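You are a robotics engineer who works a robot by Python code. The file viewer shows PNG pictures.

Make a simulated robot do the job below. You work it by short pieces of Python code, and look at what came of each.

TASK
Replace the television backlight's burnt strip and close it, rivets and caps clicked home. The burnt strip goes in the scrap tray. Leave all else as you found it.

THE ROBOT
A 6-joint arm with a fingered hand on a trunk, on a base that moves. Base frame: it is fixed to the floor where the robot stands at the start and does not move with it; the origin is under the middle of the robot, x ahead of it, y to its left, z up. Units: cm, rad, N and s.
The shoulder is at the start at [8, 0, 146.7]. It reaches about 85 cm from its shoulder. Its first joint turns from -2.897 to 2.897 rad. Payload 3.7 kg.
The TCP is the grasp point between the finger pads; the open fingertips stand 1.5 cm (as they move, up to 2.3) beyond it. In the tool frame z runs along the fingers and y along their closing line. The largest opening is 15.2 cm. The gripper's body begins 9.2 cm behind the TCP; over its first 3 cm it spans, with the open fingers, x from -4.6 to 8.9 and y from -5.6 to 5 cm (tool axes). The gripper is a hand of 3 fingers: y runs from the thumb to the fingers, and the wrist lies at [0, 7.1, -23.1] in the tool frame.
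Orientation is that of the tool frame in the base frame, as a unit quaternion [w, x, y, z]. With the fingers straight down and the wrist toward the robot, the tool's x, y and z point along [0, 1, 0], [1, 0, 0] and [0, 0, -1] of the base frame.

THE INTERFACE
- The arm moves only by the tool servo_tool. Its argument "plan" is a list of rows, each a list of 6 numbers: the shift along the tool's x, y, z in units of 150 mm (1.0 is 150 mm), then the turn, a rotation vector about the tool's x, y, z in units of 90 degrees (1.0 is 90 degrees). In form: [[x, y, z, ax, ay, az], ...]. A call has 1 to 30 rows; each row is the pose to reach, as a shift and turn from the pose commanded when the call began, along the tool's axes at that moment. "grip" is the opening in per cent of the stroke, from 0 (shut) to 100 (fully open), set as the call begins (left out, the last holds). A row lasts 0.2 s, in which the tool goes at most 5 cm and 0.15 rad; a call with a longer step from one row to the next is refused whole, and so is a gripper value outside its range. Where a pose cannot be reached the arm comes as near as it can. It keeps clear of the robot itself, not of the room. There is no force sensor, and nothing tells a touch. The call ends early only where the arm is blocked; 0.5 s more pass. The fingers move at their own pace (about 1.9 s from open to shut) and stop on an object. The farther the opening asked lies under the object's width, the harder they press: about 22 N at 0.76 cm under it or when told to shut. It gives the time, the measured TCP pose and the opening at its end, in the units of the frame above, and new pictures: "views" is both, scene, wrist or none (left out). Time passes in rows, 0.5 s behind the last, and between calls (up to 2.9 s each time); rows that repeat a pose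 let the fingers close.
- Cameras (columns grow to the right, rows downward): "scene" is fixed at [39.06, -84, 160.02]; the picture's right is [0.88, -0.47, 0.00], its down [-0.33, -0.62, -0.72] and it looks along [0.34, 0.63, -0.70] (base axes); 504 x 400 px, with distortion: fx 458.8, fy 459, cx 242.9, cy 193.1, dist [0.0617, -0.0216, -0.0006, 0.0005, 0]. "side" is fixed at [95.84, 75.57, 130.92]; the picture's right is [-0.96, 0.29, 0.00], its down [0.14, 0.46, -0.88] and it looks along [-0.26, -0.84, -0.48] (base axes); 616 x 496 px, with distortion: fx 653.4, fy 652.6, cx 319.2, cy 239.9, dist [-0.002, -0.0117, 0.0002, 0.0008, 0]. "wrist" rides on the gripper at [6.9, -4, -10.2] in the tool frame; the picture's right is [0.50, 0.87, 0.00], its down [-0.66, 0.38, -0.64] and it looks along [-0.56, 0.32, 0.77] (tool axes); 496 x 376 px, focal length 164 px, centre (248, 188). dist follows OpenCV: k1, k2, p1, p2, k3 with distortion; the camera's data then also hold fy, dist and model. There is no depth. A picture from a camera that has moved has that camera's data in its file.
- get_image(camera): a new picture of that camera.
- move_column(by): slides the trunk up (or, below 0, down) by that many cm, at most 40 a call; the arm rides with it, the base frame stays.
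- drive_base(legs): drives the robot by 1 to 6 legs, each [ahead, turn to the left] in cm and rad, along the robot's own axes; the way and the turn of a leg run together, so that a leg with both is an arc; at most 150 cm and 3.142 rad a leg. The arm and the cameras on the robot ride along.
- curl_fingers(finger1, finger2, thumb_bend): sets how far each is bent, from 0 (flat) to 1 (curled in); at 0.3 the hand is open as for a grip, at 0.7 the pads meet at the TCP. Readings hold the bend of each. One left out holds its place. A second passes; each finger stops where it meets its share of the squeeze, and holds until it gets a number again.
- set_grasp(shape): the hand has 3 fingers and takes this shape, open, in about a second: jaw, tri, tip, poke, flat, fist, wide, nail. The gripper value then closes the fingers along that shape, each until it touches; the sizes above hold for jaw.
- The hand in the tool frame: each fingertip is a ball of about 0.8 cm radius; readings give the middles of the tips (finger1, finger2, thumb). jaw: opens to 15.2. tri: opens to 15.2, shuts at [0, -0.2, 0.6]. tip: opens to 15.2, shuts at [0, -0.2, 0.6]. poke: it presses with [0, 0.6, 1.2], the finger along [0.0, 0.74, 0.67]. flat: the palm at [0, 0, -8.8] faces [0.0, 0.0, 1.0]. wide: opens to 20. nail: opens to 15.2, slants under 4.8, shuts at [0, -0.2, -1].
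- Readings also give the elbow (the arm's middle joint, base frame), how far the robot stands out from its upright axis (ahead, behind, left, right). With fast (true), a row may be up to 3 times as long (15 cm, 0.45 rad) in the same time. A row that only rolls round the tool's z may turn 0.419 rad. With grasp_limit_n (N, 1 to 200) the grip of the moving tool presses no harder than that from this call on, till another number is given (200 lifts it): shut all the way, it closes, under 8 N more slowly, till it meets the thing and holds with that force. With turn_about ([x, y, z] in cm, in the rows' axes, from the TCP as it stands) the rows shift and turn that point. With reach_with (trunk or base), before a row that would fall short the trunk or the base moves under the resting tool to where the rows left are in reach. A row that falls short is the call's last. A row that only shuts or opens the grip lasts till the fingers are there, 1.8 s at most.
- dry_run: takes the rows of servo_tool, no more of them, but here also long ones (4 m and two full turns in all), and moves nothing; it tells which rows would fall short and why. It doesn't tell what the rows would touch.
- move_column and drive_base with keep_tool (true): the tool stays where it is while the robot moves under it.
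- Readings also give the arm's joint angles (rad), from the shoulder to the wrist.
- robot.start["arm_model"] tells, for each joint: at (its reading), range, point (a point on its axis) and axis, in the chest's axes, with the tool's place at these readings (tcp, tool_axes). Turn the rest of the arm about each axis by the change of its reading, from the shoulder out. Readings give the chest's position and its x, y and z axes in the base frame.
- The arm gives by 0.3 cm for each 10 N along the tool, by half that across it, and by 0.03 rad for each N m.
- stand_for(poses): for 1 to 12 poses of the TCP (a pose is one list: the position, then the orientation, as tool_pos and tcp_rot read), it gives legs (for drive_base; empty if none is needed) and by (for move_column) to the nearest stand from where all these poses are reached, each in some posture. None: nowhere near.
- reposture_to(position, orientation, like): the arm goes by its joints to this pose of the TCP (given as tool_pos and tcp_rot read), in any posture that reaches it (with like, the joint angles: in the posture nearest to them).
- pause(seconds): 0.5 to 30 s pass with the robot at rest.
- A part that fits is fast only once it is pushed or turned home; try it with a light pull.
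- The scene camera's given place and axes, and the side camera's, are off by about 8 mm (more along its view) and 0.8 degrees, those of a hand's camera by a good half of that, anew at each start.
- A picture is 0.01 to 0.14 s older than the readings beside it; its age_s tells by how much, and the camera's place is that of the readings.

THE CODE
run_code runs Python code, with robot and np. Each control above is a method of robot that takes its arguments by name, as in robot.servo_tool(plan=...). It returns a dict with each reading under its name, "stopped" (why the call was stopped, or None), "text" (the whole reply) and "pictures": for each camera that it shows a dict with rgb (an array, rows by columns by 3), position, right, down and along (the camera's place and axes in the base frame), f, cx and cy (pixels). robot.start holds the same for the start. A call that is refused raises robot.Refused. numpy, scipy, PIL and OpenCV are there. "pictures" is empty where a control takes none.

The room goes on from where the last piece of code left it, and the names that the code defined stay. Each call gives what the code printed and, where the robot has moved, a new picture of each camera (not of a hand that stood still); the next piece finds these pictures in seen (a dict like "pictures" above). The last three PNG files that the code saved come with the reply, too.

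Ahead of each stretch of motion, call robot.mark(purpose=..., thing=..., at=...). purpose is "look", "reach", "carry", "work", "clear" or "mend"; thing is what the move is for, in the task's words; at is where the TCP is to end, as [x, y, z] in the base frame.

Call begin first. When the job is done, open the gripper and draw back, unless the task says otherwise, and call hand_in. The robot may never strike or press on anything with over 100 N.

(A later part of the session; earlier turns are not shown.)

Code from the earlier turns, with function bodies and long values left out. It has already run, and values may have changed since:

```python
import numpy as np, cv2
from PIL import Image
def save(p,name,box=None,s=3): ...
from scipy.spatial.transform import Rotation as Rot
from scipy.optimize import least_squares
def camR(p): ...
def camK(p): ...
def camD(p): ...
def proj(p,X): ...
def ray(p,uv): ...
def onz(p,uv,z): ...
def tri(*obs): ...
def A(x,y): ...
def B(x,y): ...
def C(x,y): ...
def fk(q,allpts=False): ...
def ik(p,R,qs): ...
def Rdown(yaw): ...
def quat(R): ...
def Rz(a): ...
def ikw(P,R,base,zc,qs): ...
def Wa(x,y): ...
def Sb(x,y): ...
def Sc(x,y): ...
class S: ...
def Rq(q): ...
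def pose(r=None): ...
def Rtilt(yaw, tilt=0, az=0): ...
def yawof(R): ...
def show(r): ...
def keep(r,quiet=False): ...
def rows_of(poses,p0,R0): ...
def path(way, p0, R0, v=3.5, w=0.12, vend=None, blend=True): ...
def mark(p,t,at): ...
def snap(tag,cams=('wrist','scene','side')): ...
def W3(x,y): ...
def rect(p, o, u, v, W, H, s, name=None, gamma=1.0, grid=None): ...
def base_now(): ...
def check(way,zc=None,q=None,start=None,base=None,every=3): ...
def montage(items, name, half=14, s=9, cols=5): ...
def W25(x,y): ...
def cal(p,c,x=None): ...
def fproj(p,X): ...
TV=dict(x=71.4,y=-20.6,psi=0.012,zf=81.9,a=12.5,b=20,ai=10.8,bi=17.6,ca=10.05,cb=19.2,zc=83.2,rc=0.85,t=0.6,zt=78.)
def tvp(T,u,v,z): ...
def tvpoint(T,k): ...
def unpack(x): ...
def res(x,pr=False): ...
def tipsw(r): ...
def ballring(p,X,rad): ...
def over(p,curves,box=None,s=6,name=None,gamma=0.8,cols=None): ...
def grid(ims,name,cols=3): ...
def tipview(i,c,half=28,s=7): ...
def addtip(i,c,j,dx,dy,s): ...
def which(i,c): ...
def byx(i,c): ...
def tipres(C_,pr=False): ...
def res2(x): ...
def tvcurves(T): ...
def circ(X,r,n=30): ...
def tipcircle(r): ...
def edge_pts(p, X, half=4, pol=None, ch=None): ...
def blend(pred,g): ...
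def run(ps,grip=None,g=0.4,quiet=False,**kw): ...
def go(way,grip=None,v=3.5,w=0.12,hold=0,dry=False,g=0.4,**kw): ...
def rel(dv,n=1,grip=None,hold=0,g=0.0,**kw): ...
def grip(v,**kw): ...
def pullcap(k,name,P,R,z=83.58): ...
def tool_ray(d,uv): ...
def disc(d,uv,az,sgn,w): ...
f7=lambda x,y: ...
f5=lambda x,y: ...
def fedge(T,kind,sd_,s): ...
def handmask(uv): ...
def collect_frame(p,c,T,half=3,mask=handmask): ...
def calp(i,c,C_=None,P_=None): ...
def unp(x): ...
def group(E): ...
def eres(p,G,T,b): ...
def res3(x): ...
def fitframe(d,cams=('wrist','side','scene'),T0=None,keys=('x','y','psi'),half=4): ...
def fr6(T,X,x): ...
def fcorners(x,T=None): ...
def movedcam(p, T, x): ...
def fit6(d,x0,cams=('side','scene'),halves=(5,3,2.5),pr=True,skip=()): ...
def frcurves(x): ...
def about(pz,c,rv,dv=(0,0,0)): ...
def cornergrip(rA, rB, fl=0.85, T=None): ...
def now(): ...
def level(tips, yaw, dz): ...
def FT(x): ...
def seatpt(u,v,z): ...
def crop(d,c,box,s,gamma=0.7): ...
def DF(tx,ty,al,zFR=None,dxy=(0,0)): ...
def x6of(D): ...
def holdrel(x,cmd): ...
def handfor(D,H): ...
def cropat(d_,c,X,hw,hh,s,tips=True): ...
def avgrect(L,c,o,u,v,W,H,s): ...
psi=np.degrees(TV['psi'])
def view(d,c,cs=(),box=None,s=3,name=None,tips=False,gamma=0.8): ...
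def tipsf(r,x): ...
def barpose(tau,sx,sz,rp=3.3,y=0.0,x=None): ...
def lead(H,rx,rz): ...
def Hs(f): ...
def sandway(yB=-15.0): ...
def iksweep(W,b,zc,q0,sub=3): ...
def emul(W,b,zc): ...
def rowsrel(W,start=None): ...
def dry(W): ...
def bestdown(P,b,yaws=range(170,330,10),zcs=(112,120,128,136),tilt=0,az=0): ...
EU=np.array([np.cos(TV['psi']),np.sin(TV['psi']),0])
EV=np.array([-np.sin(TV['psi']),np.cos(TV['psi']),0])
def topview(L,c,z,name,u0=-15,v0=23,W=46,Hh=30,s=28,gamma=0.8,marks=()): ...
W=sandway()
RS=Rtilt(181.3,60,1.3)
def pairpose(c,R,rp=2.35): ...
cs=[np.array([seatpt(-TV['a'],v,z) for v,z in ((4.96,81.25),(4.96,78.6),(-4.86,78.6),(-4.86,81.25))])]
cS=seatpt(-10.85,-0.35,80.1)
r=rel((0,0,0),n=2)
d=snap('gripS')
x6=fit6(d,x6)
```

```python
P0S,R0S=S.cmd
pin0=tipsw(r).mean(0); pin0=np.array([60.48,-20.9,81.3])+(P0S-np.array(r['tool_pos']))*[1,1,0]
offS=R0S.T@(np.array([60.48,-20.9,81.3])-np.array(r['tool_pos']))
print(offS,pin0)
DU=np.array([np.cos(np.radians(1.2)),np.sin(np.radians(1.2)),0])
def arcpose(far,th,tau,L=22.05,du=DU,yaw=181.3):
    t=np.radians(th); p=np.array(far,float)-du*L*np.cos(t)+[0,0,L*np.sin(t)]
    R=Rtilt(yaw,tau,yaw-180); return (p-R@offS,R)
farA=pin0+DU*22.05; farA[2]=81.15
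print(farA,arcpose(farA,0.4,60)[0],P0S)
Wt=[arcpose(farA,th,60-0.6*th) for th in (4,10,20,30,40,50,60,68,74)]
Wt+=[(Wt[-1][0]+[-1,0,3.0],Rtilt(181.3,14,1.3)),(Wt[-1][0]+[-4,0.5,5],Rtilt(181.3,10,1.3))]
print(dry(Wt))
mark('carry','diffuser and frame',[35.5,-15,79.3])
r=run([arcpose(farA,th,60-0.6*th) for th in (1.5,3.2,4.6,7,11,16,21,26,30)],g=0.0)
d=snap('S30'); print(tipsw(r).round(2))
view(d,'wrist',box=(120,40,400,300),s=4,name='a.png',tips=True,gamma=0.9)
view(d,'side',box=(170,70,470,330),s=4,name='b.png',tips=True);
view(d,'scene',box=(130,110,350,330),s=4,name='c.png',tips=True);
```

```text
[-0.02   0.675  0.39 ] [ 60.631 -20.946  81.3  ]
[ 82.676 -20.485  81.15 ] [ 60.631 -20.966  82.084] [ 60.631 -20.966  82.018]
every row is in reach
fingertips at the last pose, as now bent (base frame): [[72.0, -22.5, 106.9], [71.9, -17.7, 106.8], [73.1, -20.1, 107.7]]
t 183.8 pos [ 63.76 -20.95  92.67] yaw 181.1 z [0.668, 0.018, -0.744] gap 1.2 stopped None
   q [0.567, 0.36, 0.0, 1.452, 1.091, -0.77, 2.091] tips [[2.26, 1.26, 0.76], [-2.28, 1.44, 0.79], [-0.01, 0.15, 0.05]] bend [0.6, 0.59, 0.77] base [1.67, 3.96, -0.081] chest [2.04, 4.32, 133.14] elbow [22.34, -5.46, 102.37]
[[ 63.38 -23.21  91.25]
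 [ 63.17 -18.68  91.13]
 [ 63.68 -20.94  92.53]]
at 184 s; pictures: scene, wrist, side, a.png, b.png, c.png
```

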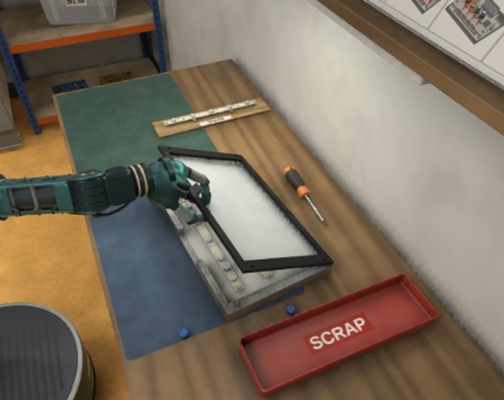

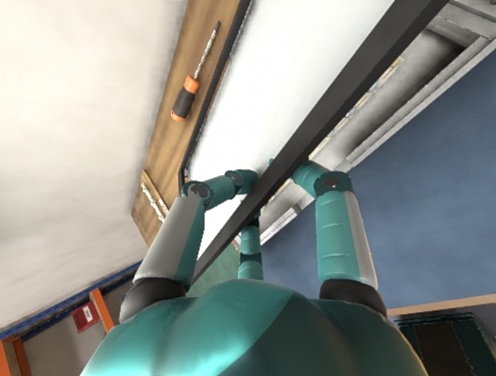

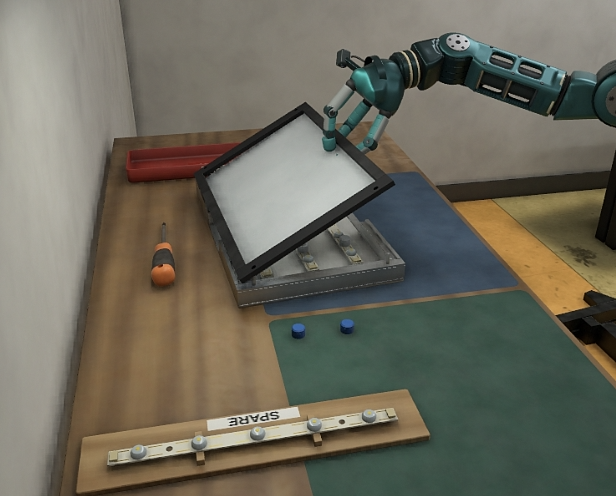

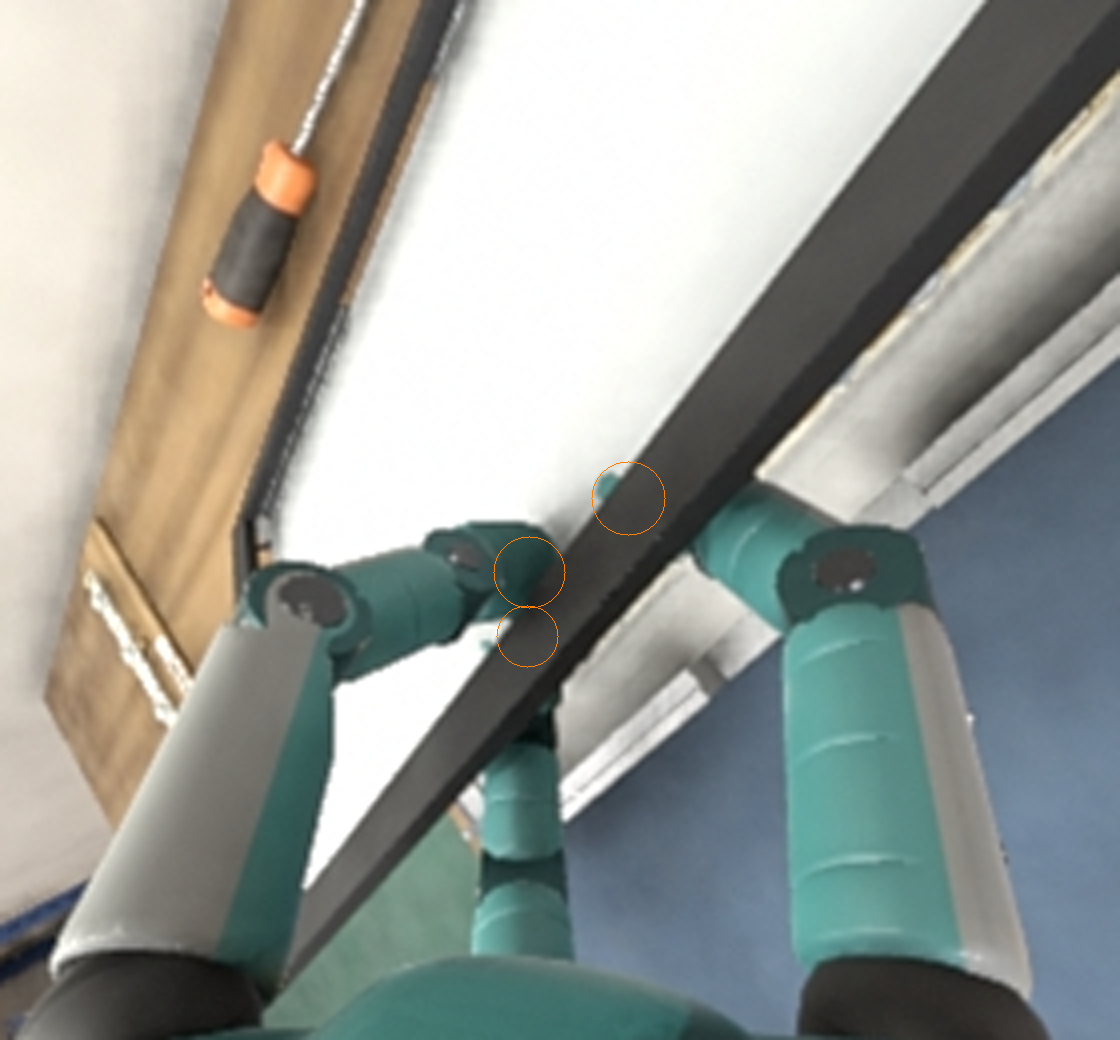

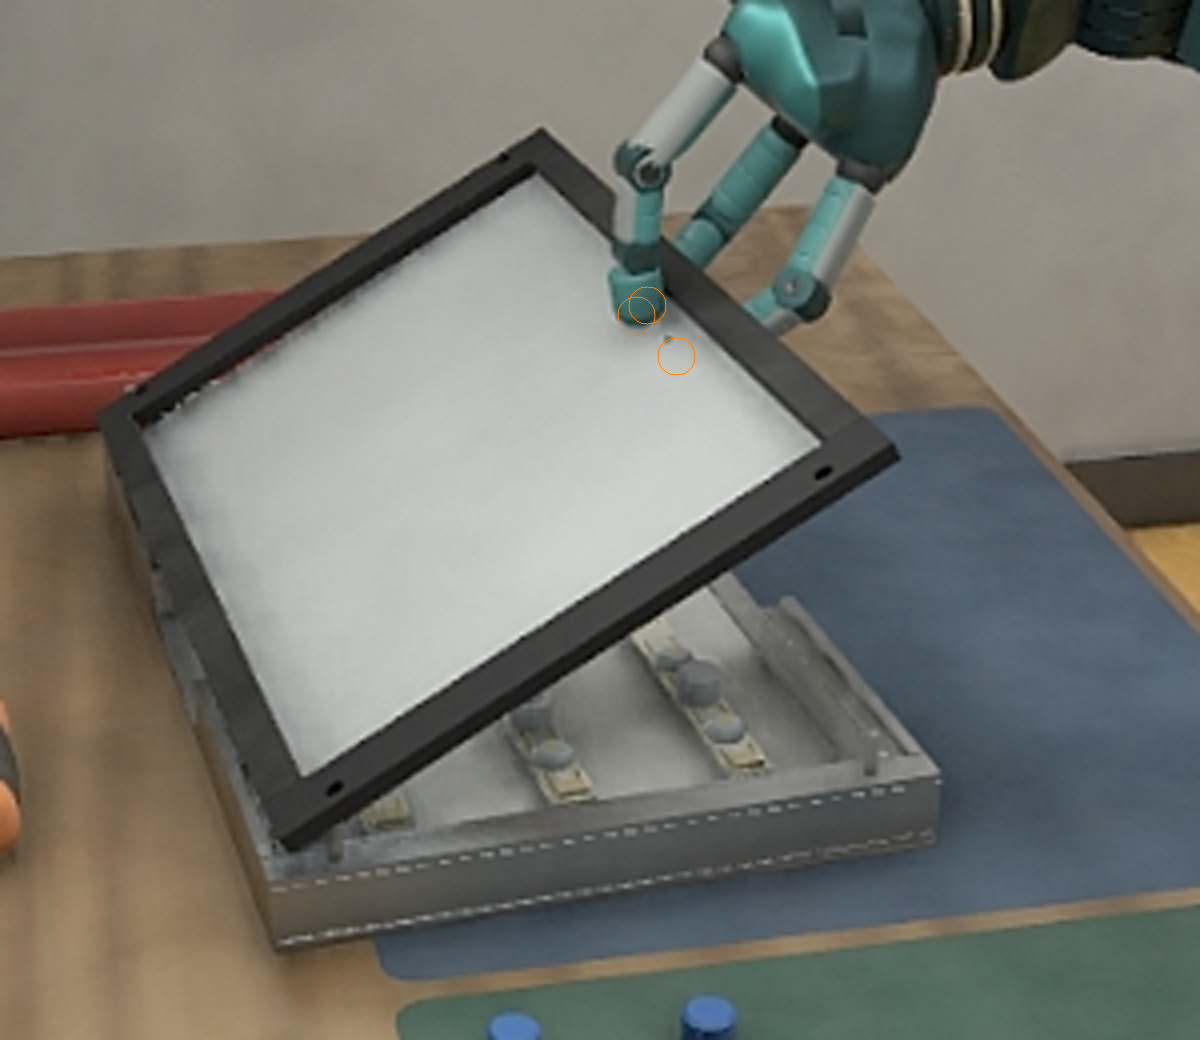

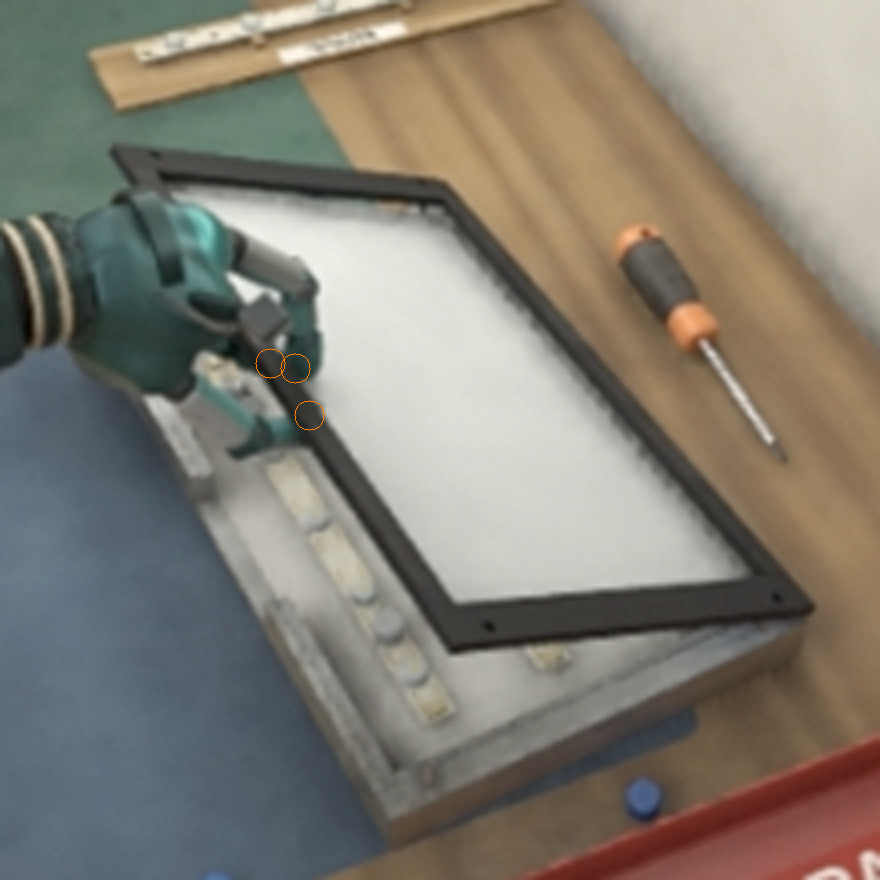

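```python
r=run([arcpose(farA,th,60-0.6*th) for th in (33,38,44,50,56,62,67,70.5,72)],g=0.0)
d=snap('S72'); print(tipsw(r).round(2))
view(d,'wrist',box=(120,40,400,300),s=4,name='a.png',tips=True,gamma=0.9)
view(d,'side',box=(170,0,470,330),s=4,name='b.png',tips=True);
view(d,'scene',box=(130,70,350,330),s=4,name='c.png',tips=True);
```

```text
t 186.2 pos [ 76.28 -20.59 102.61] yaw 181.3 z [0.28, 0.012, -0.96] gap 1.24 stopped None
   q [0.353, 1.114, 0.0, 0.649, 0.494, -0.89, 2.553] tips [[2.29, 1.19, 0.64], [-2.26, 1.33, 0.67], [0.06, 0.02, 0.21]] bend [0.6, 0.6, 0.72] base [1.67, 3.96, -0.081] chest [2.0, 4.35, 133.03] elbow [39.33, -9.82, 121.17]
[[ 75.37 -22.9  101.65]
 [ 75.14 -18.35 101.61]
 [ 76.32 -20.65 102.4 ]]
at 186 s; pictures: scene, wrist, side, a.png, b.png, c.png
```

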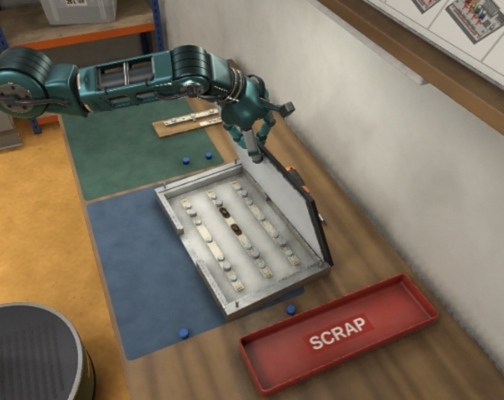

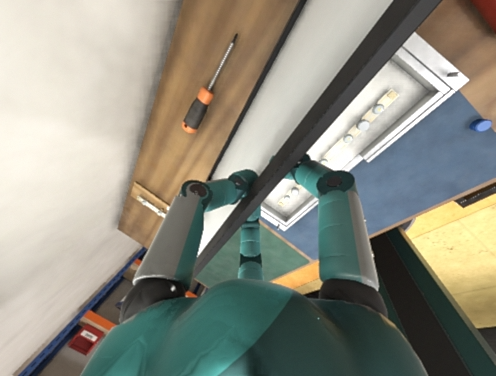

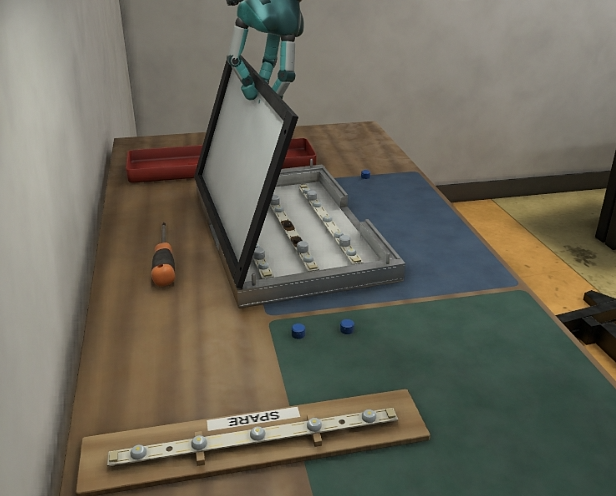

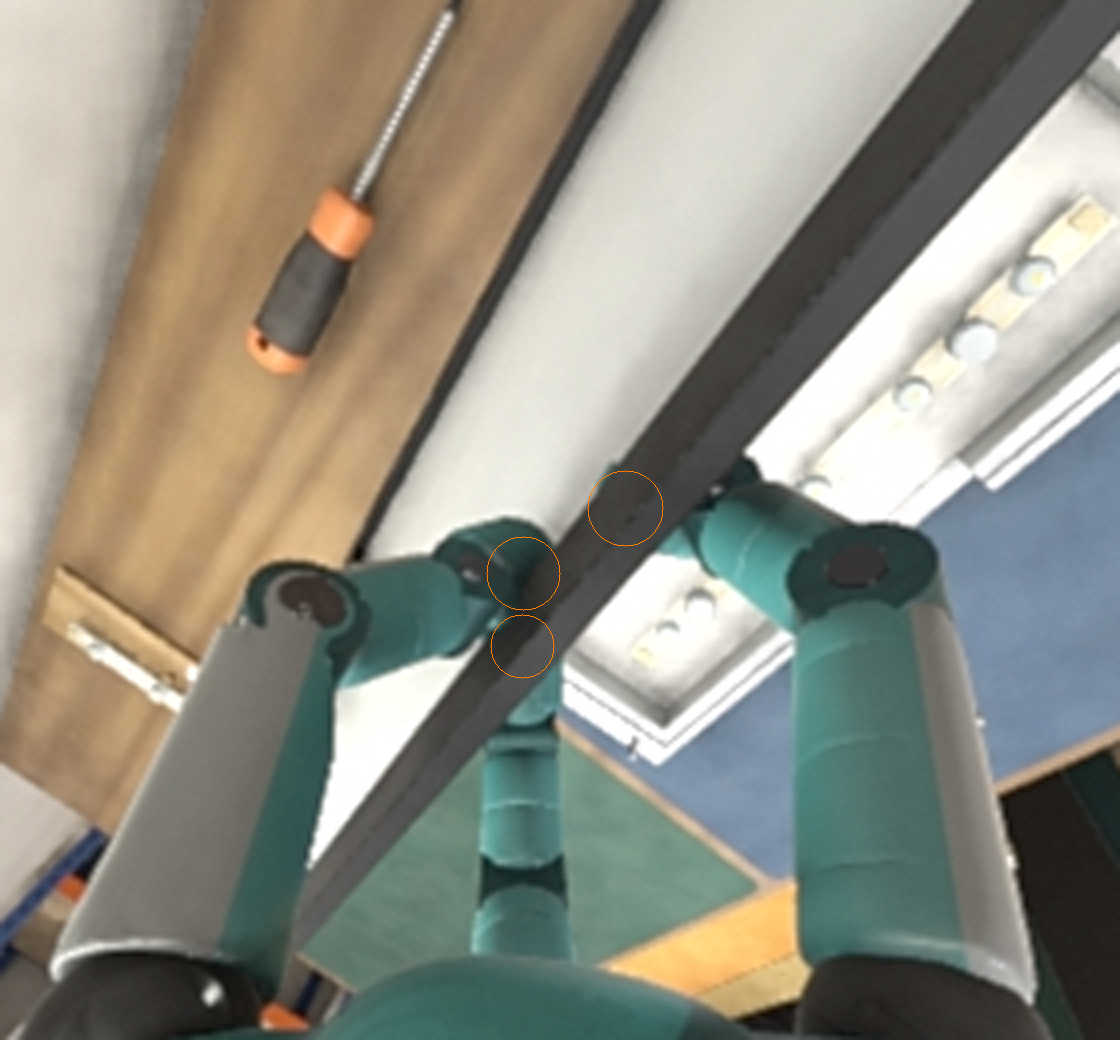

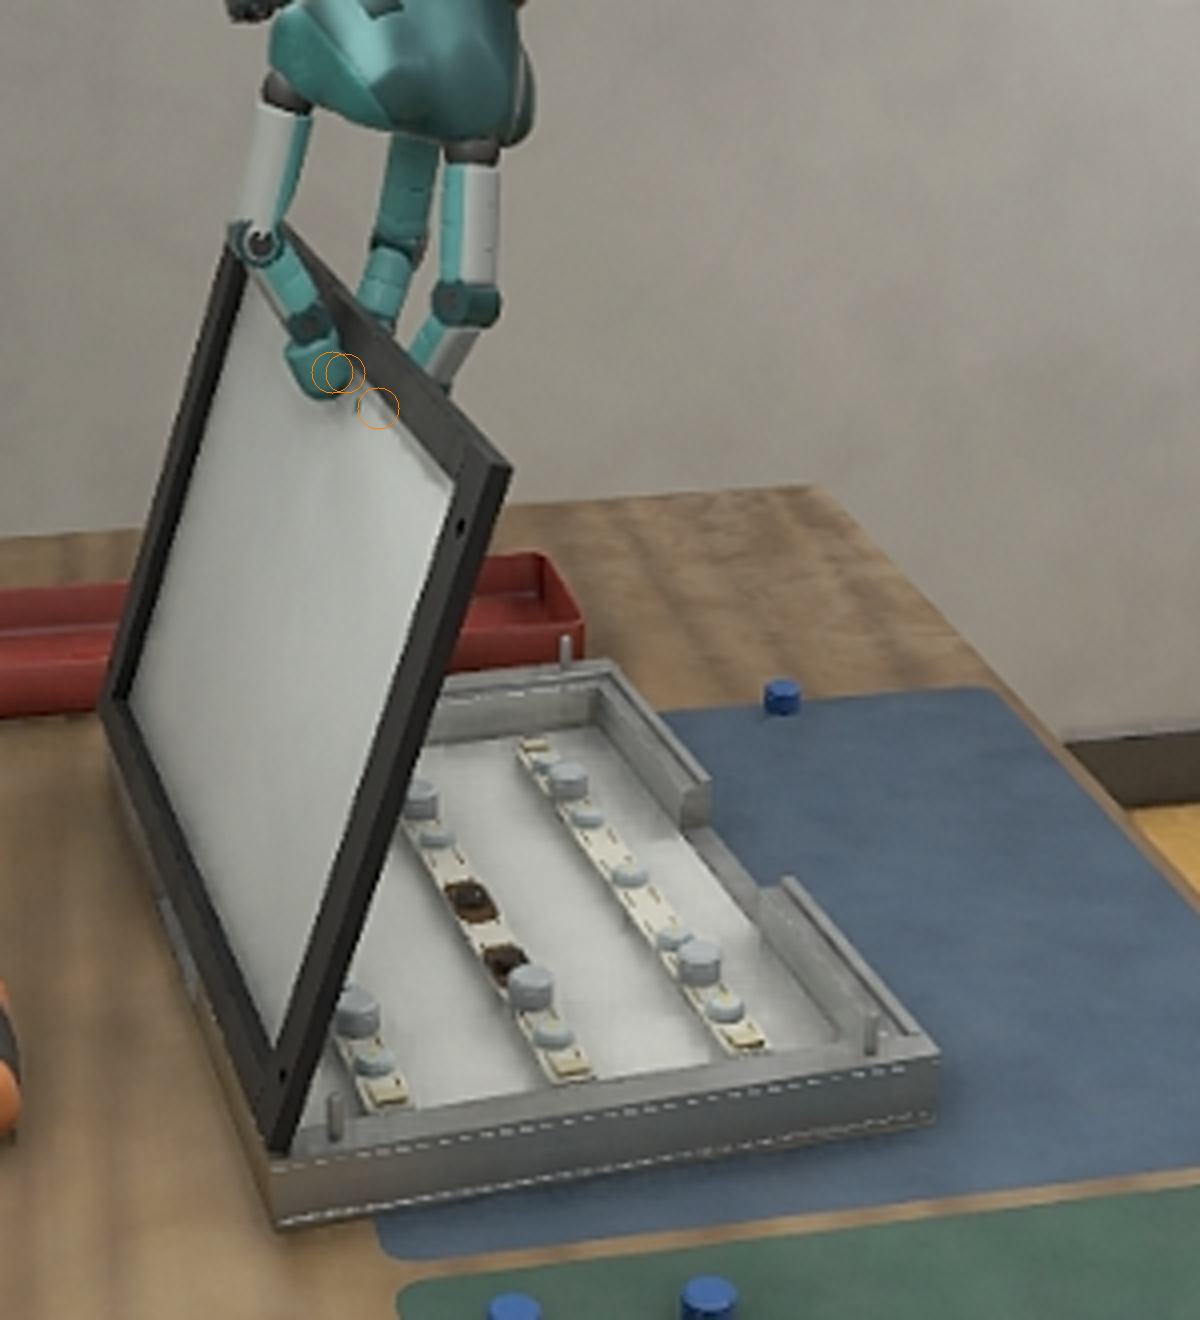

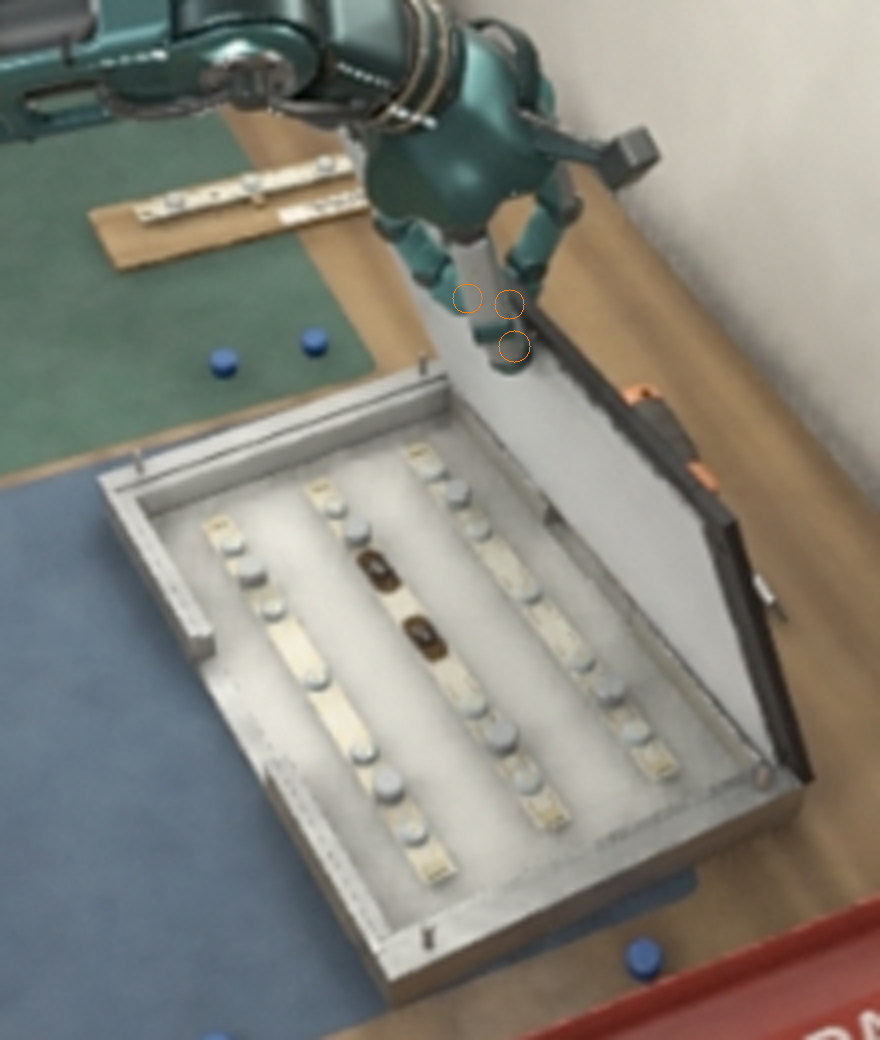

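```python
P,R=S.cmd
r=run([(P+[0.1,0,0.4],R),(P+[0.4,0,1.2],R),(P+[0.7,0,2.2],R),(P+[0.7,0,3.2],R),(P+[0.4,0,4.0],R)],g=0.0)
d=snap('Shang'); print(tipsw(r).round(2))
view(d,'wrist',box=(120,40,400,300),s=4,name='a.png',tips=True,gamma=0.9)
view(d,'side',box=(170,0,470,330),s=4,name='b.png',tips=True);
view(d,'scene',box=(130,70,350,330),s=4,name='c.png',tips=True);
```

```text
t 188.3 pos [ 76.71 -20.5  106.65] yaw 181.4 z [0.285, 0.009, -0.958] gap 1.21 stopped None
   q [0.351, 1.161, 0.0, 0.703, 0.463, -0.977, 2.608] tips [[2.29, 1.19, 0.64], [-2.26, 1.33, 0.67], [-0.01, -0.04, 0.3]] bend [0.6, 0.6, 0.73] base [1.67, 3.96, -0.081] chest [2.09, 4.34, 133.02] elbow [39.96, -9.86, 122.91]
[[ 75.81 -22.81 105.69]
 [ 75.57 -18.27 105.63]
 [ 76.83 -20.49 106.37]]
at 188 s; pictures: scene, wrist, side, a.png, b.png, c.png
```

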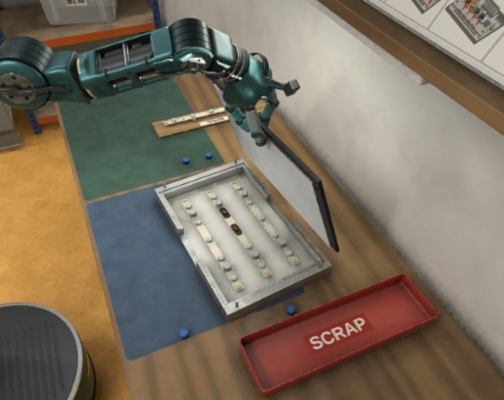

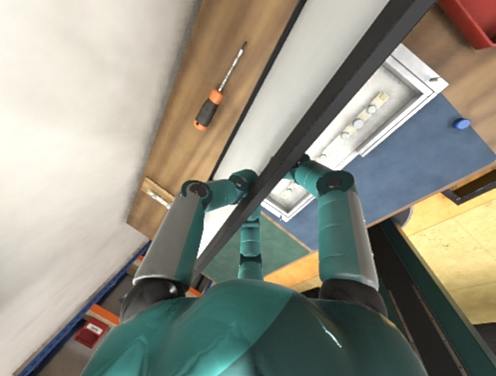

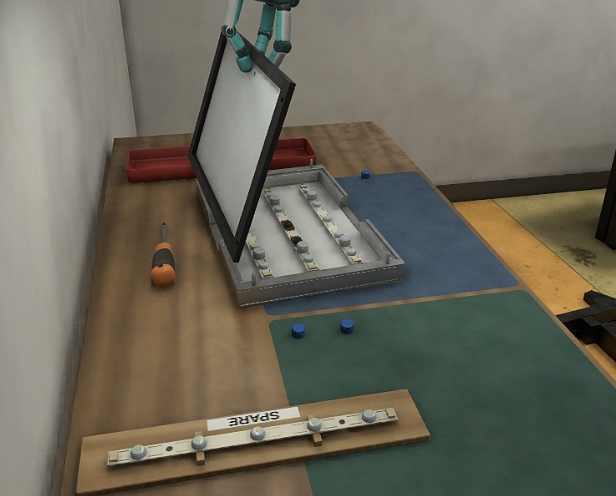

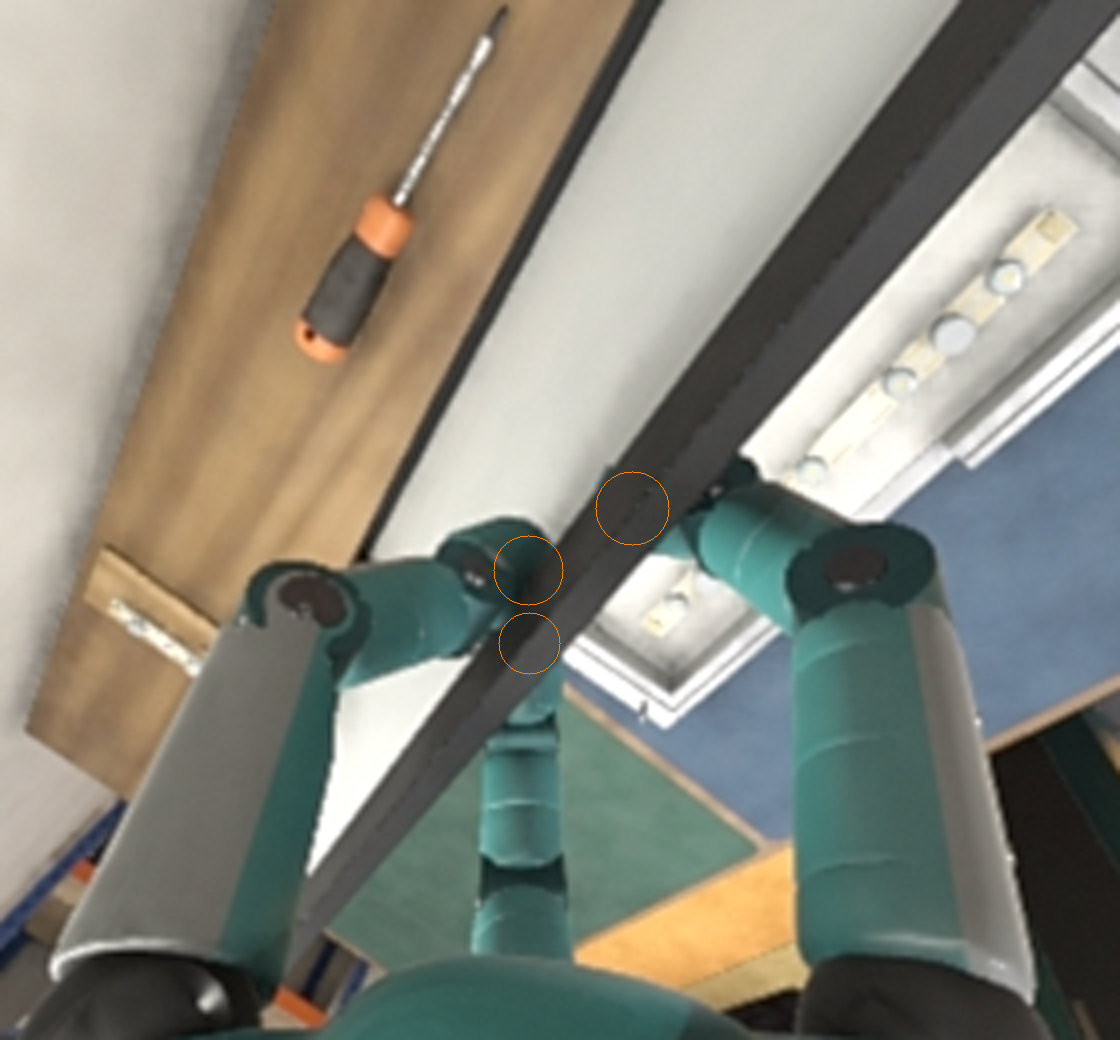

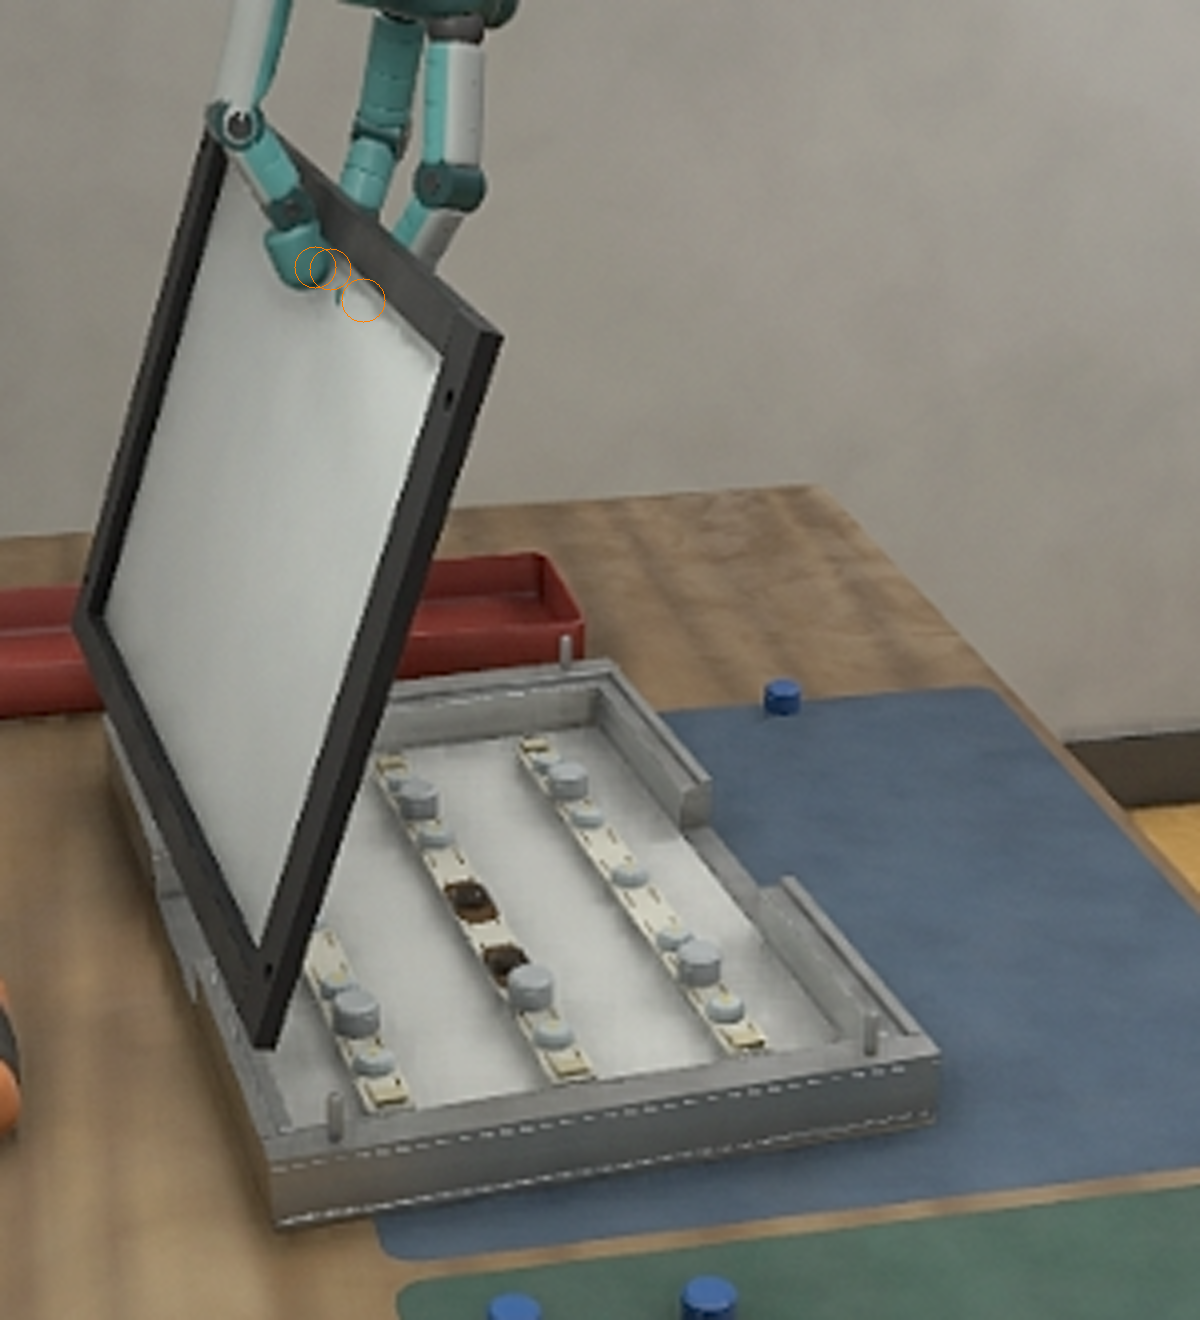

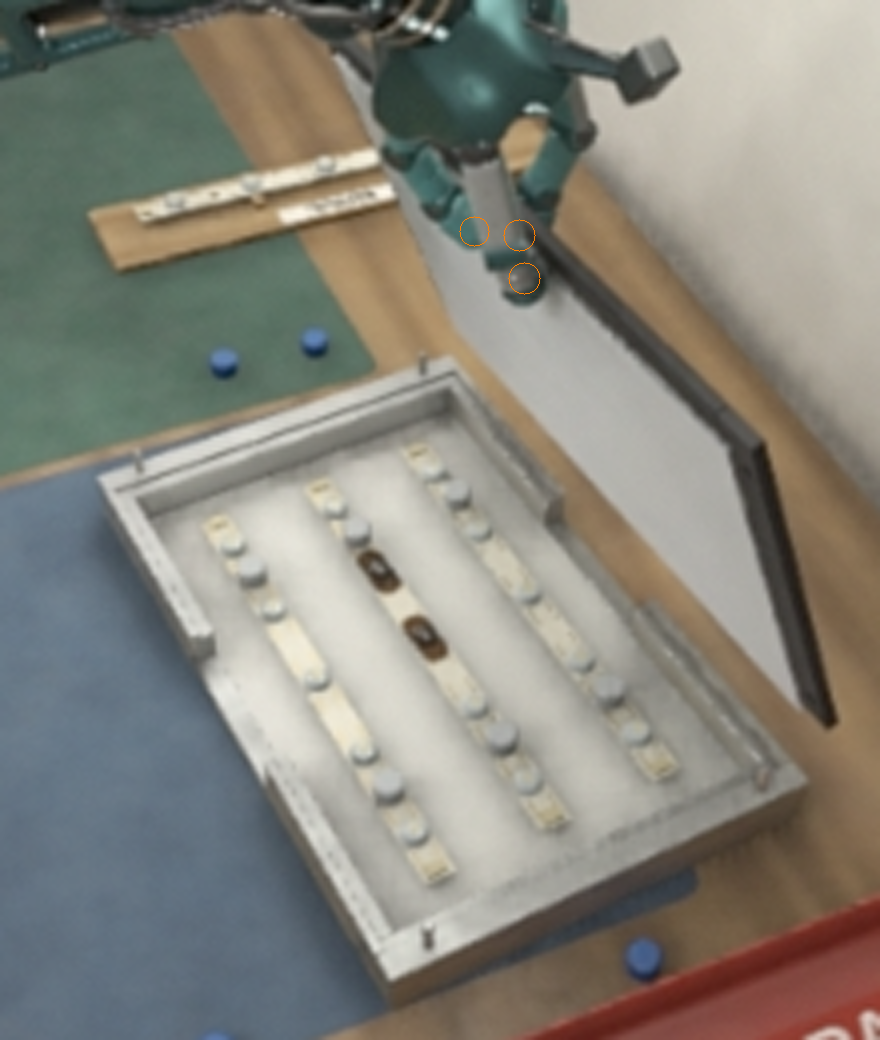

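```python
P,R=S.cmd
hangoff=np.array(S.r['tool_pos'])-P
farB=np.array([57.3,-15.3,78.2]); LB=22.2
def arcB(th,dz=0.0):
    t=np.radians(th); n=np.array([np.sin(t),0,np.cos(t)])
    P_,R_=arcpose(farB-0.15*n+[0,0,dz+0.3*max(0,1-th/25.)],th,60-0.6*th,L=LB)
    return P_,R_
print(arcB(72)[0],arcB(0)[0])
way=[(P+[-6,1.2,0.3],R),(np.array([arcB(72)[0][0]+1.0,-15.8,P[2]]),R),(arcB(72,3.0)[0],R,2.0),(arcB(72,0.25)[0],R,1.0)]
print(dry([(w[0],w[1]) for w in way]+[arcB(t) for t in (60,45,30,15,0)]))
r=go(way,v=2.6,g=0.5)
d=snap('Sstand'); print(tipsw(r).round(2))
view(d,'side',box=(250,0,560,330),s=4,name='b.png',tips=True);
view(d,'scene',box=(60,70,300,360),s=4,name='c.png',tips=True);
```

```text
[ 50.833 -15.452  99.836] [ 35.105 -15.785  79.13 ]
every row is in reach
fingertips at the last pose, as now bent (base frame): [[35.0, -18.2, 77.7], [35.0, -13.6, 77.7], [35.3, -15.9, 79.0]]
t 192.1 pos [ 50.76 -15.36 100.14] yaw 181.4 z [0.285, 0.009, -0.958] gap 1.19 stopped None
   q [0.532, 0.333, 0.0, 2.131, 0.524, -1.581, 2.759] tips [[2.29, 1.19, 0.64], [-2.26, 1.33, 0.67], [0.06, -0.14, 0.3]] bend [0.6, 0.6, 0.73] base [1.67, 3.96, -0.081] chest [2.04, 4.35, 133.02] elbow [21.9, -4.59, 101.91]
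[[ 49.86 -17.67  99.18]
 [ 49.62 -13.13  99.12]
 [ 50.98 -15.41  99.89]]
at 192 s; pictures: scene, wrist, side, b.png, c.png
```

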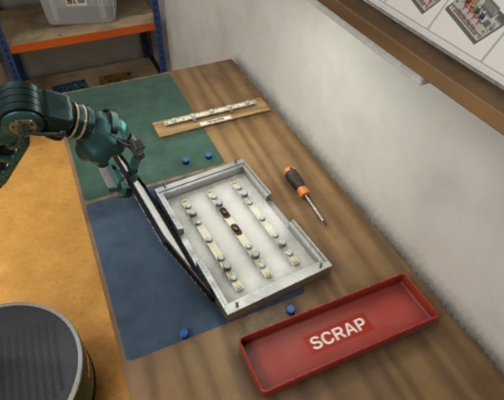

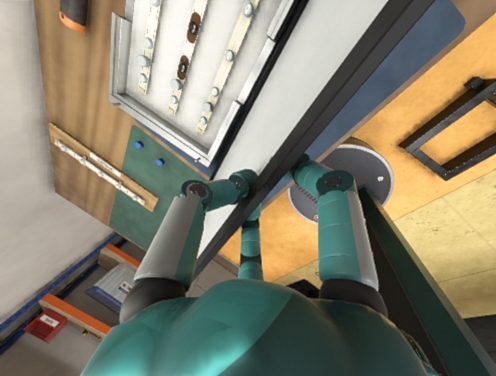

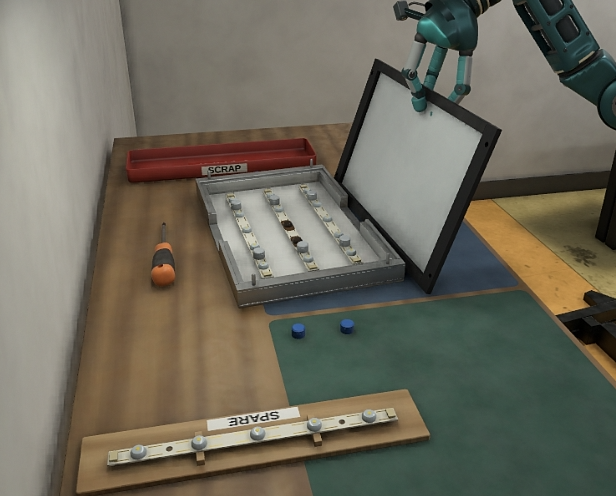

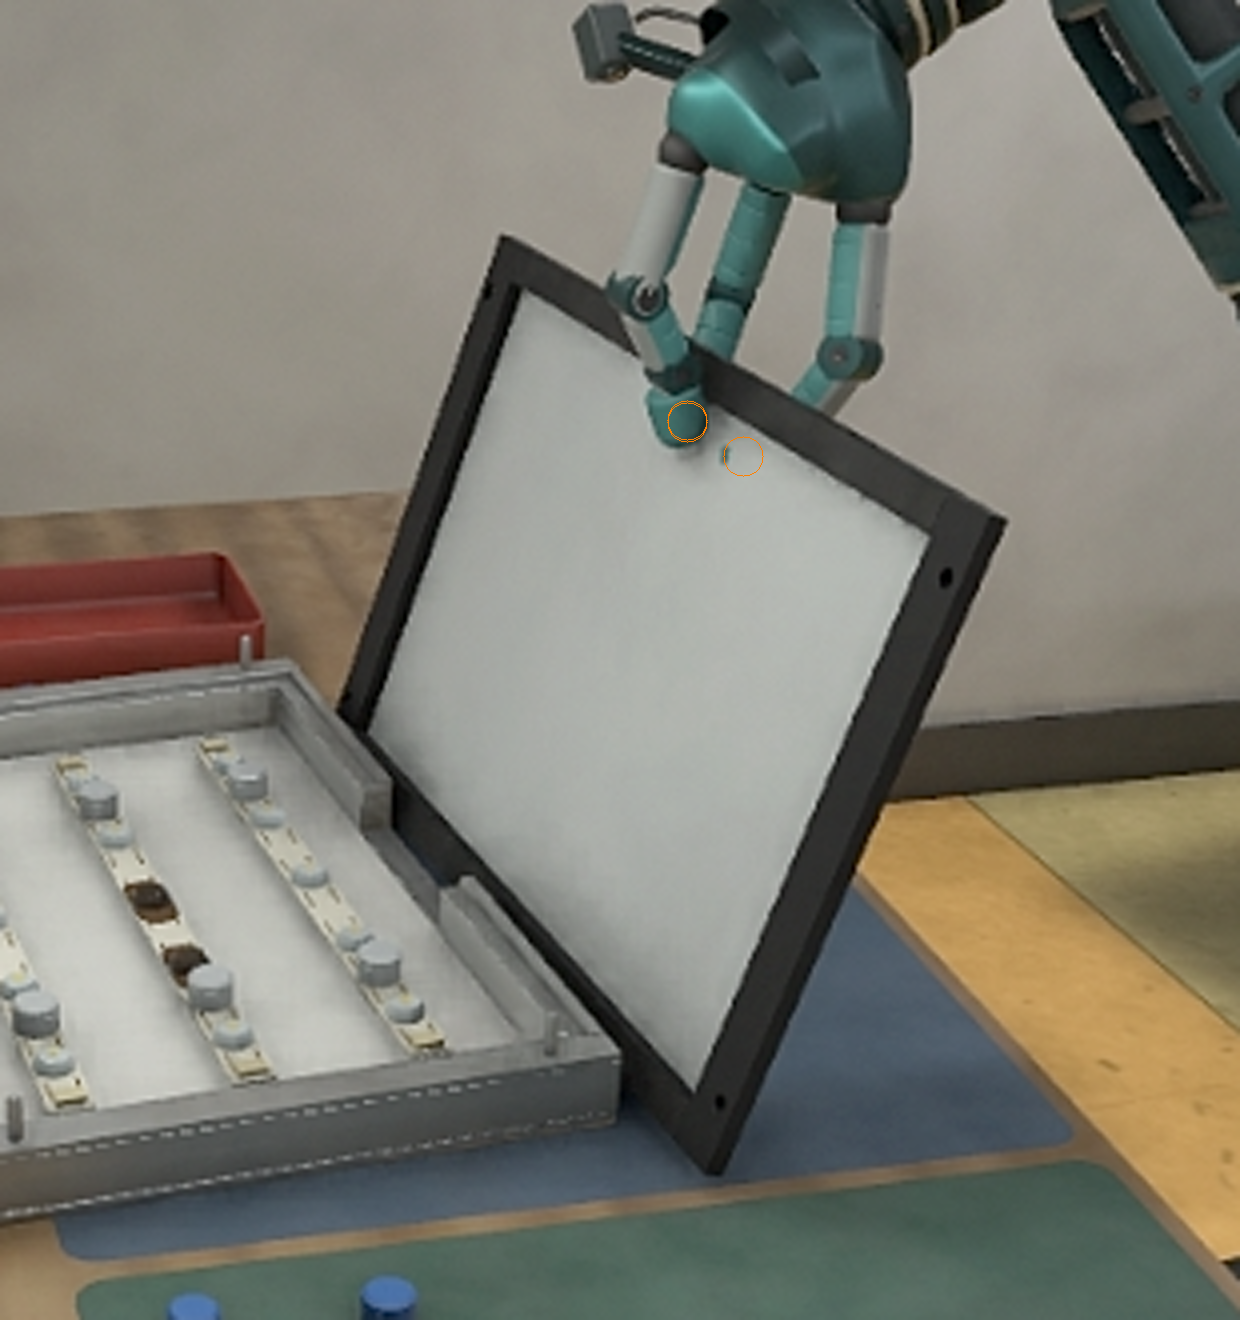

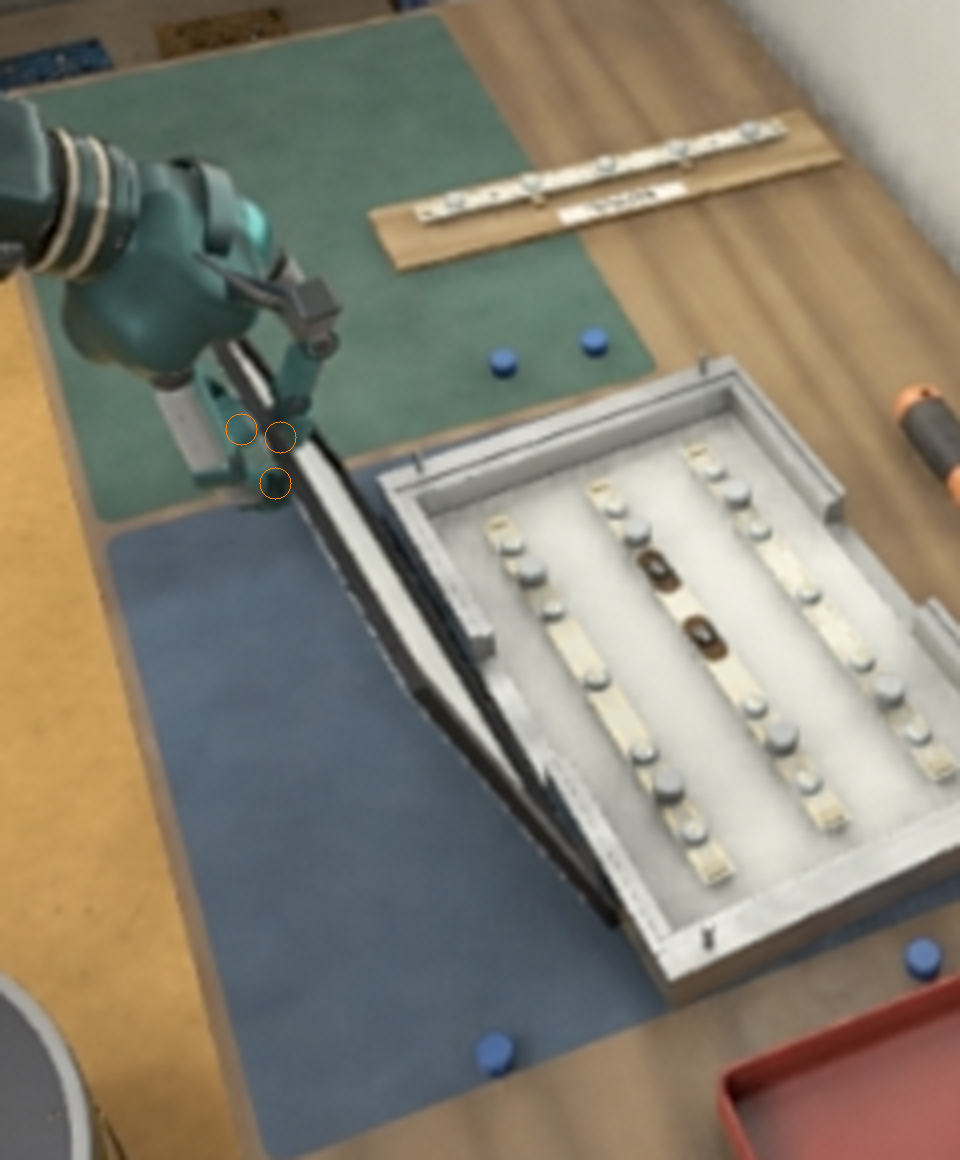

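```python
def x6_tilt(far,th,yaw):
    R=(Rot.from_euler('z',yaw,degrees=True)*Rot.from_euler('y',th,degrees=True)*Rot.from_euler('z',-psi,degrees=True)).as_matrix()
    t=np.array(far)-R@seatpt(TV['a'],0,81.25); return x6of((R,t))
def frinfo(x):
    Rf,tf=FT(x); o={k:(Rf@seatpt(a*TV['a'],b*TV['b'],81.25)+tf).round(2).tolist() for k,(a,b) in dict(NL=(-1,1),FL=(1,1),FR=(1,-1),NR=(-1,-1)).items()}
    u=Rf@EU; print('bottom corners',o,'theta %.1f'%np.degrees(np.arcsin(-u[2])))
obsS=[('side',(-1,1,1),(496.2,130.0)),('side',(-1,1,0),(501.75,129.5)),('side',(-1,-1,1),(375.75,58.75)),('side',(1,1,0),(430,293.7)),('scene',(-1,-1,0),(163.75,242.5)),('scene',(1,-1,0),(213,301.2))]
def resS(x):
    Rf,tf=FT(x); o=[]
    for c,(a,b,t),uv in obsS:
        X=Rf@seatpt(a*TV['a'],b*TV['b'],81.25+0.74*t)+tf; o+=list(fproj(cal(d[c],c),X[None])[0]+0.5-uv)
    return np.array(o)
xs=least_squares(resS,x6_tilt([57.6,-15.3,78.5],72,1.2)).x; print(resS(xs).round(1)); frinfo(xs)
xs2=fit6(d,xs,cams=('side',),halves=(3,2.5),pr=False); frinfo(xs2)
view(d,'side',cs=frcurves(xs2),box=(300,30,540,310),s=4,name='b.png');
view(d,'scene',cs=frcurves(xs2),box=(90,130,240,320),s=5,name='c.png');
```

```text
[ 0.8 -1.2 -0.3  0.5 -0.8 -0.3 -0.5  1.  -0.4  0.  -0.2  0.5]
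bottom corners {'NL': [49.33, 4.45, 102.45], 'FL': [57.28, 4.69, 78.85], 'FR': [58.33, -35.15, 78.81], 'NR': [50.38, -35.39, 102.4]} theta 71.4
bottom corners {'NL': [48.93, 3.98, 102.26], 'FL': [56.86, 4.23, 78.66], 'FR': [58.06, -35.61, 78.64], 'NR': [50.14, -35.86, 102.24]} theta 71.4
at 192 s; pictures: b.png, c.png
```

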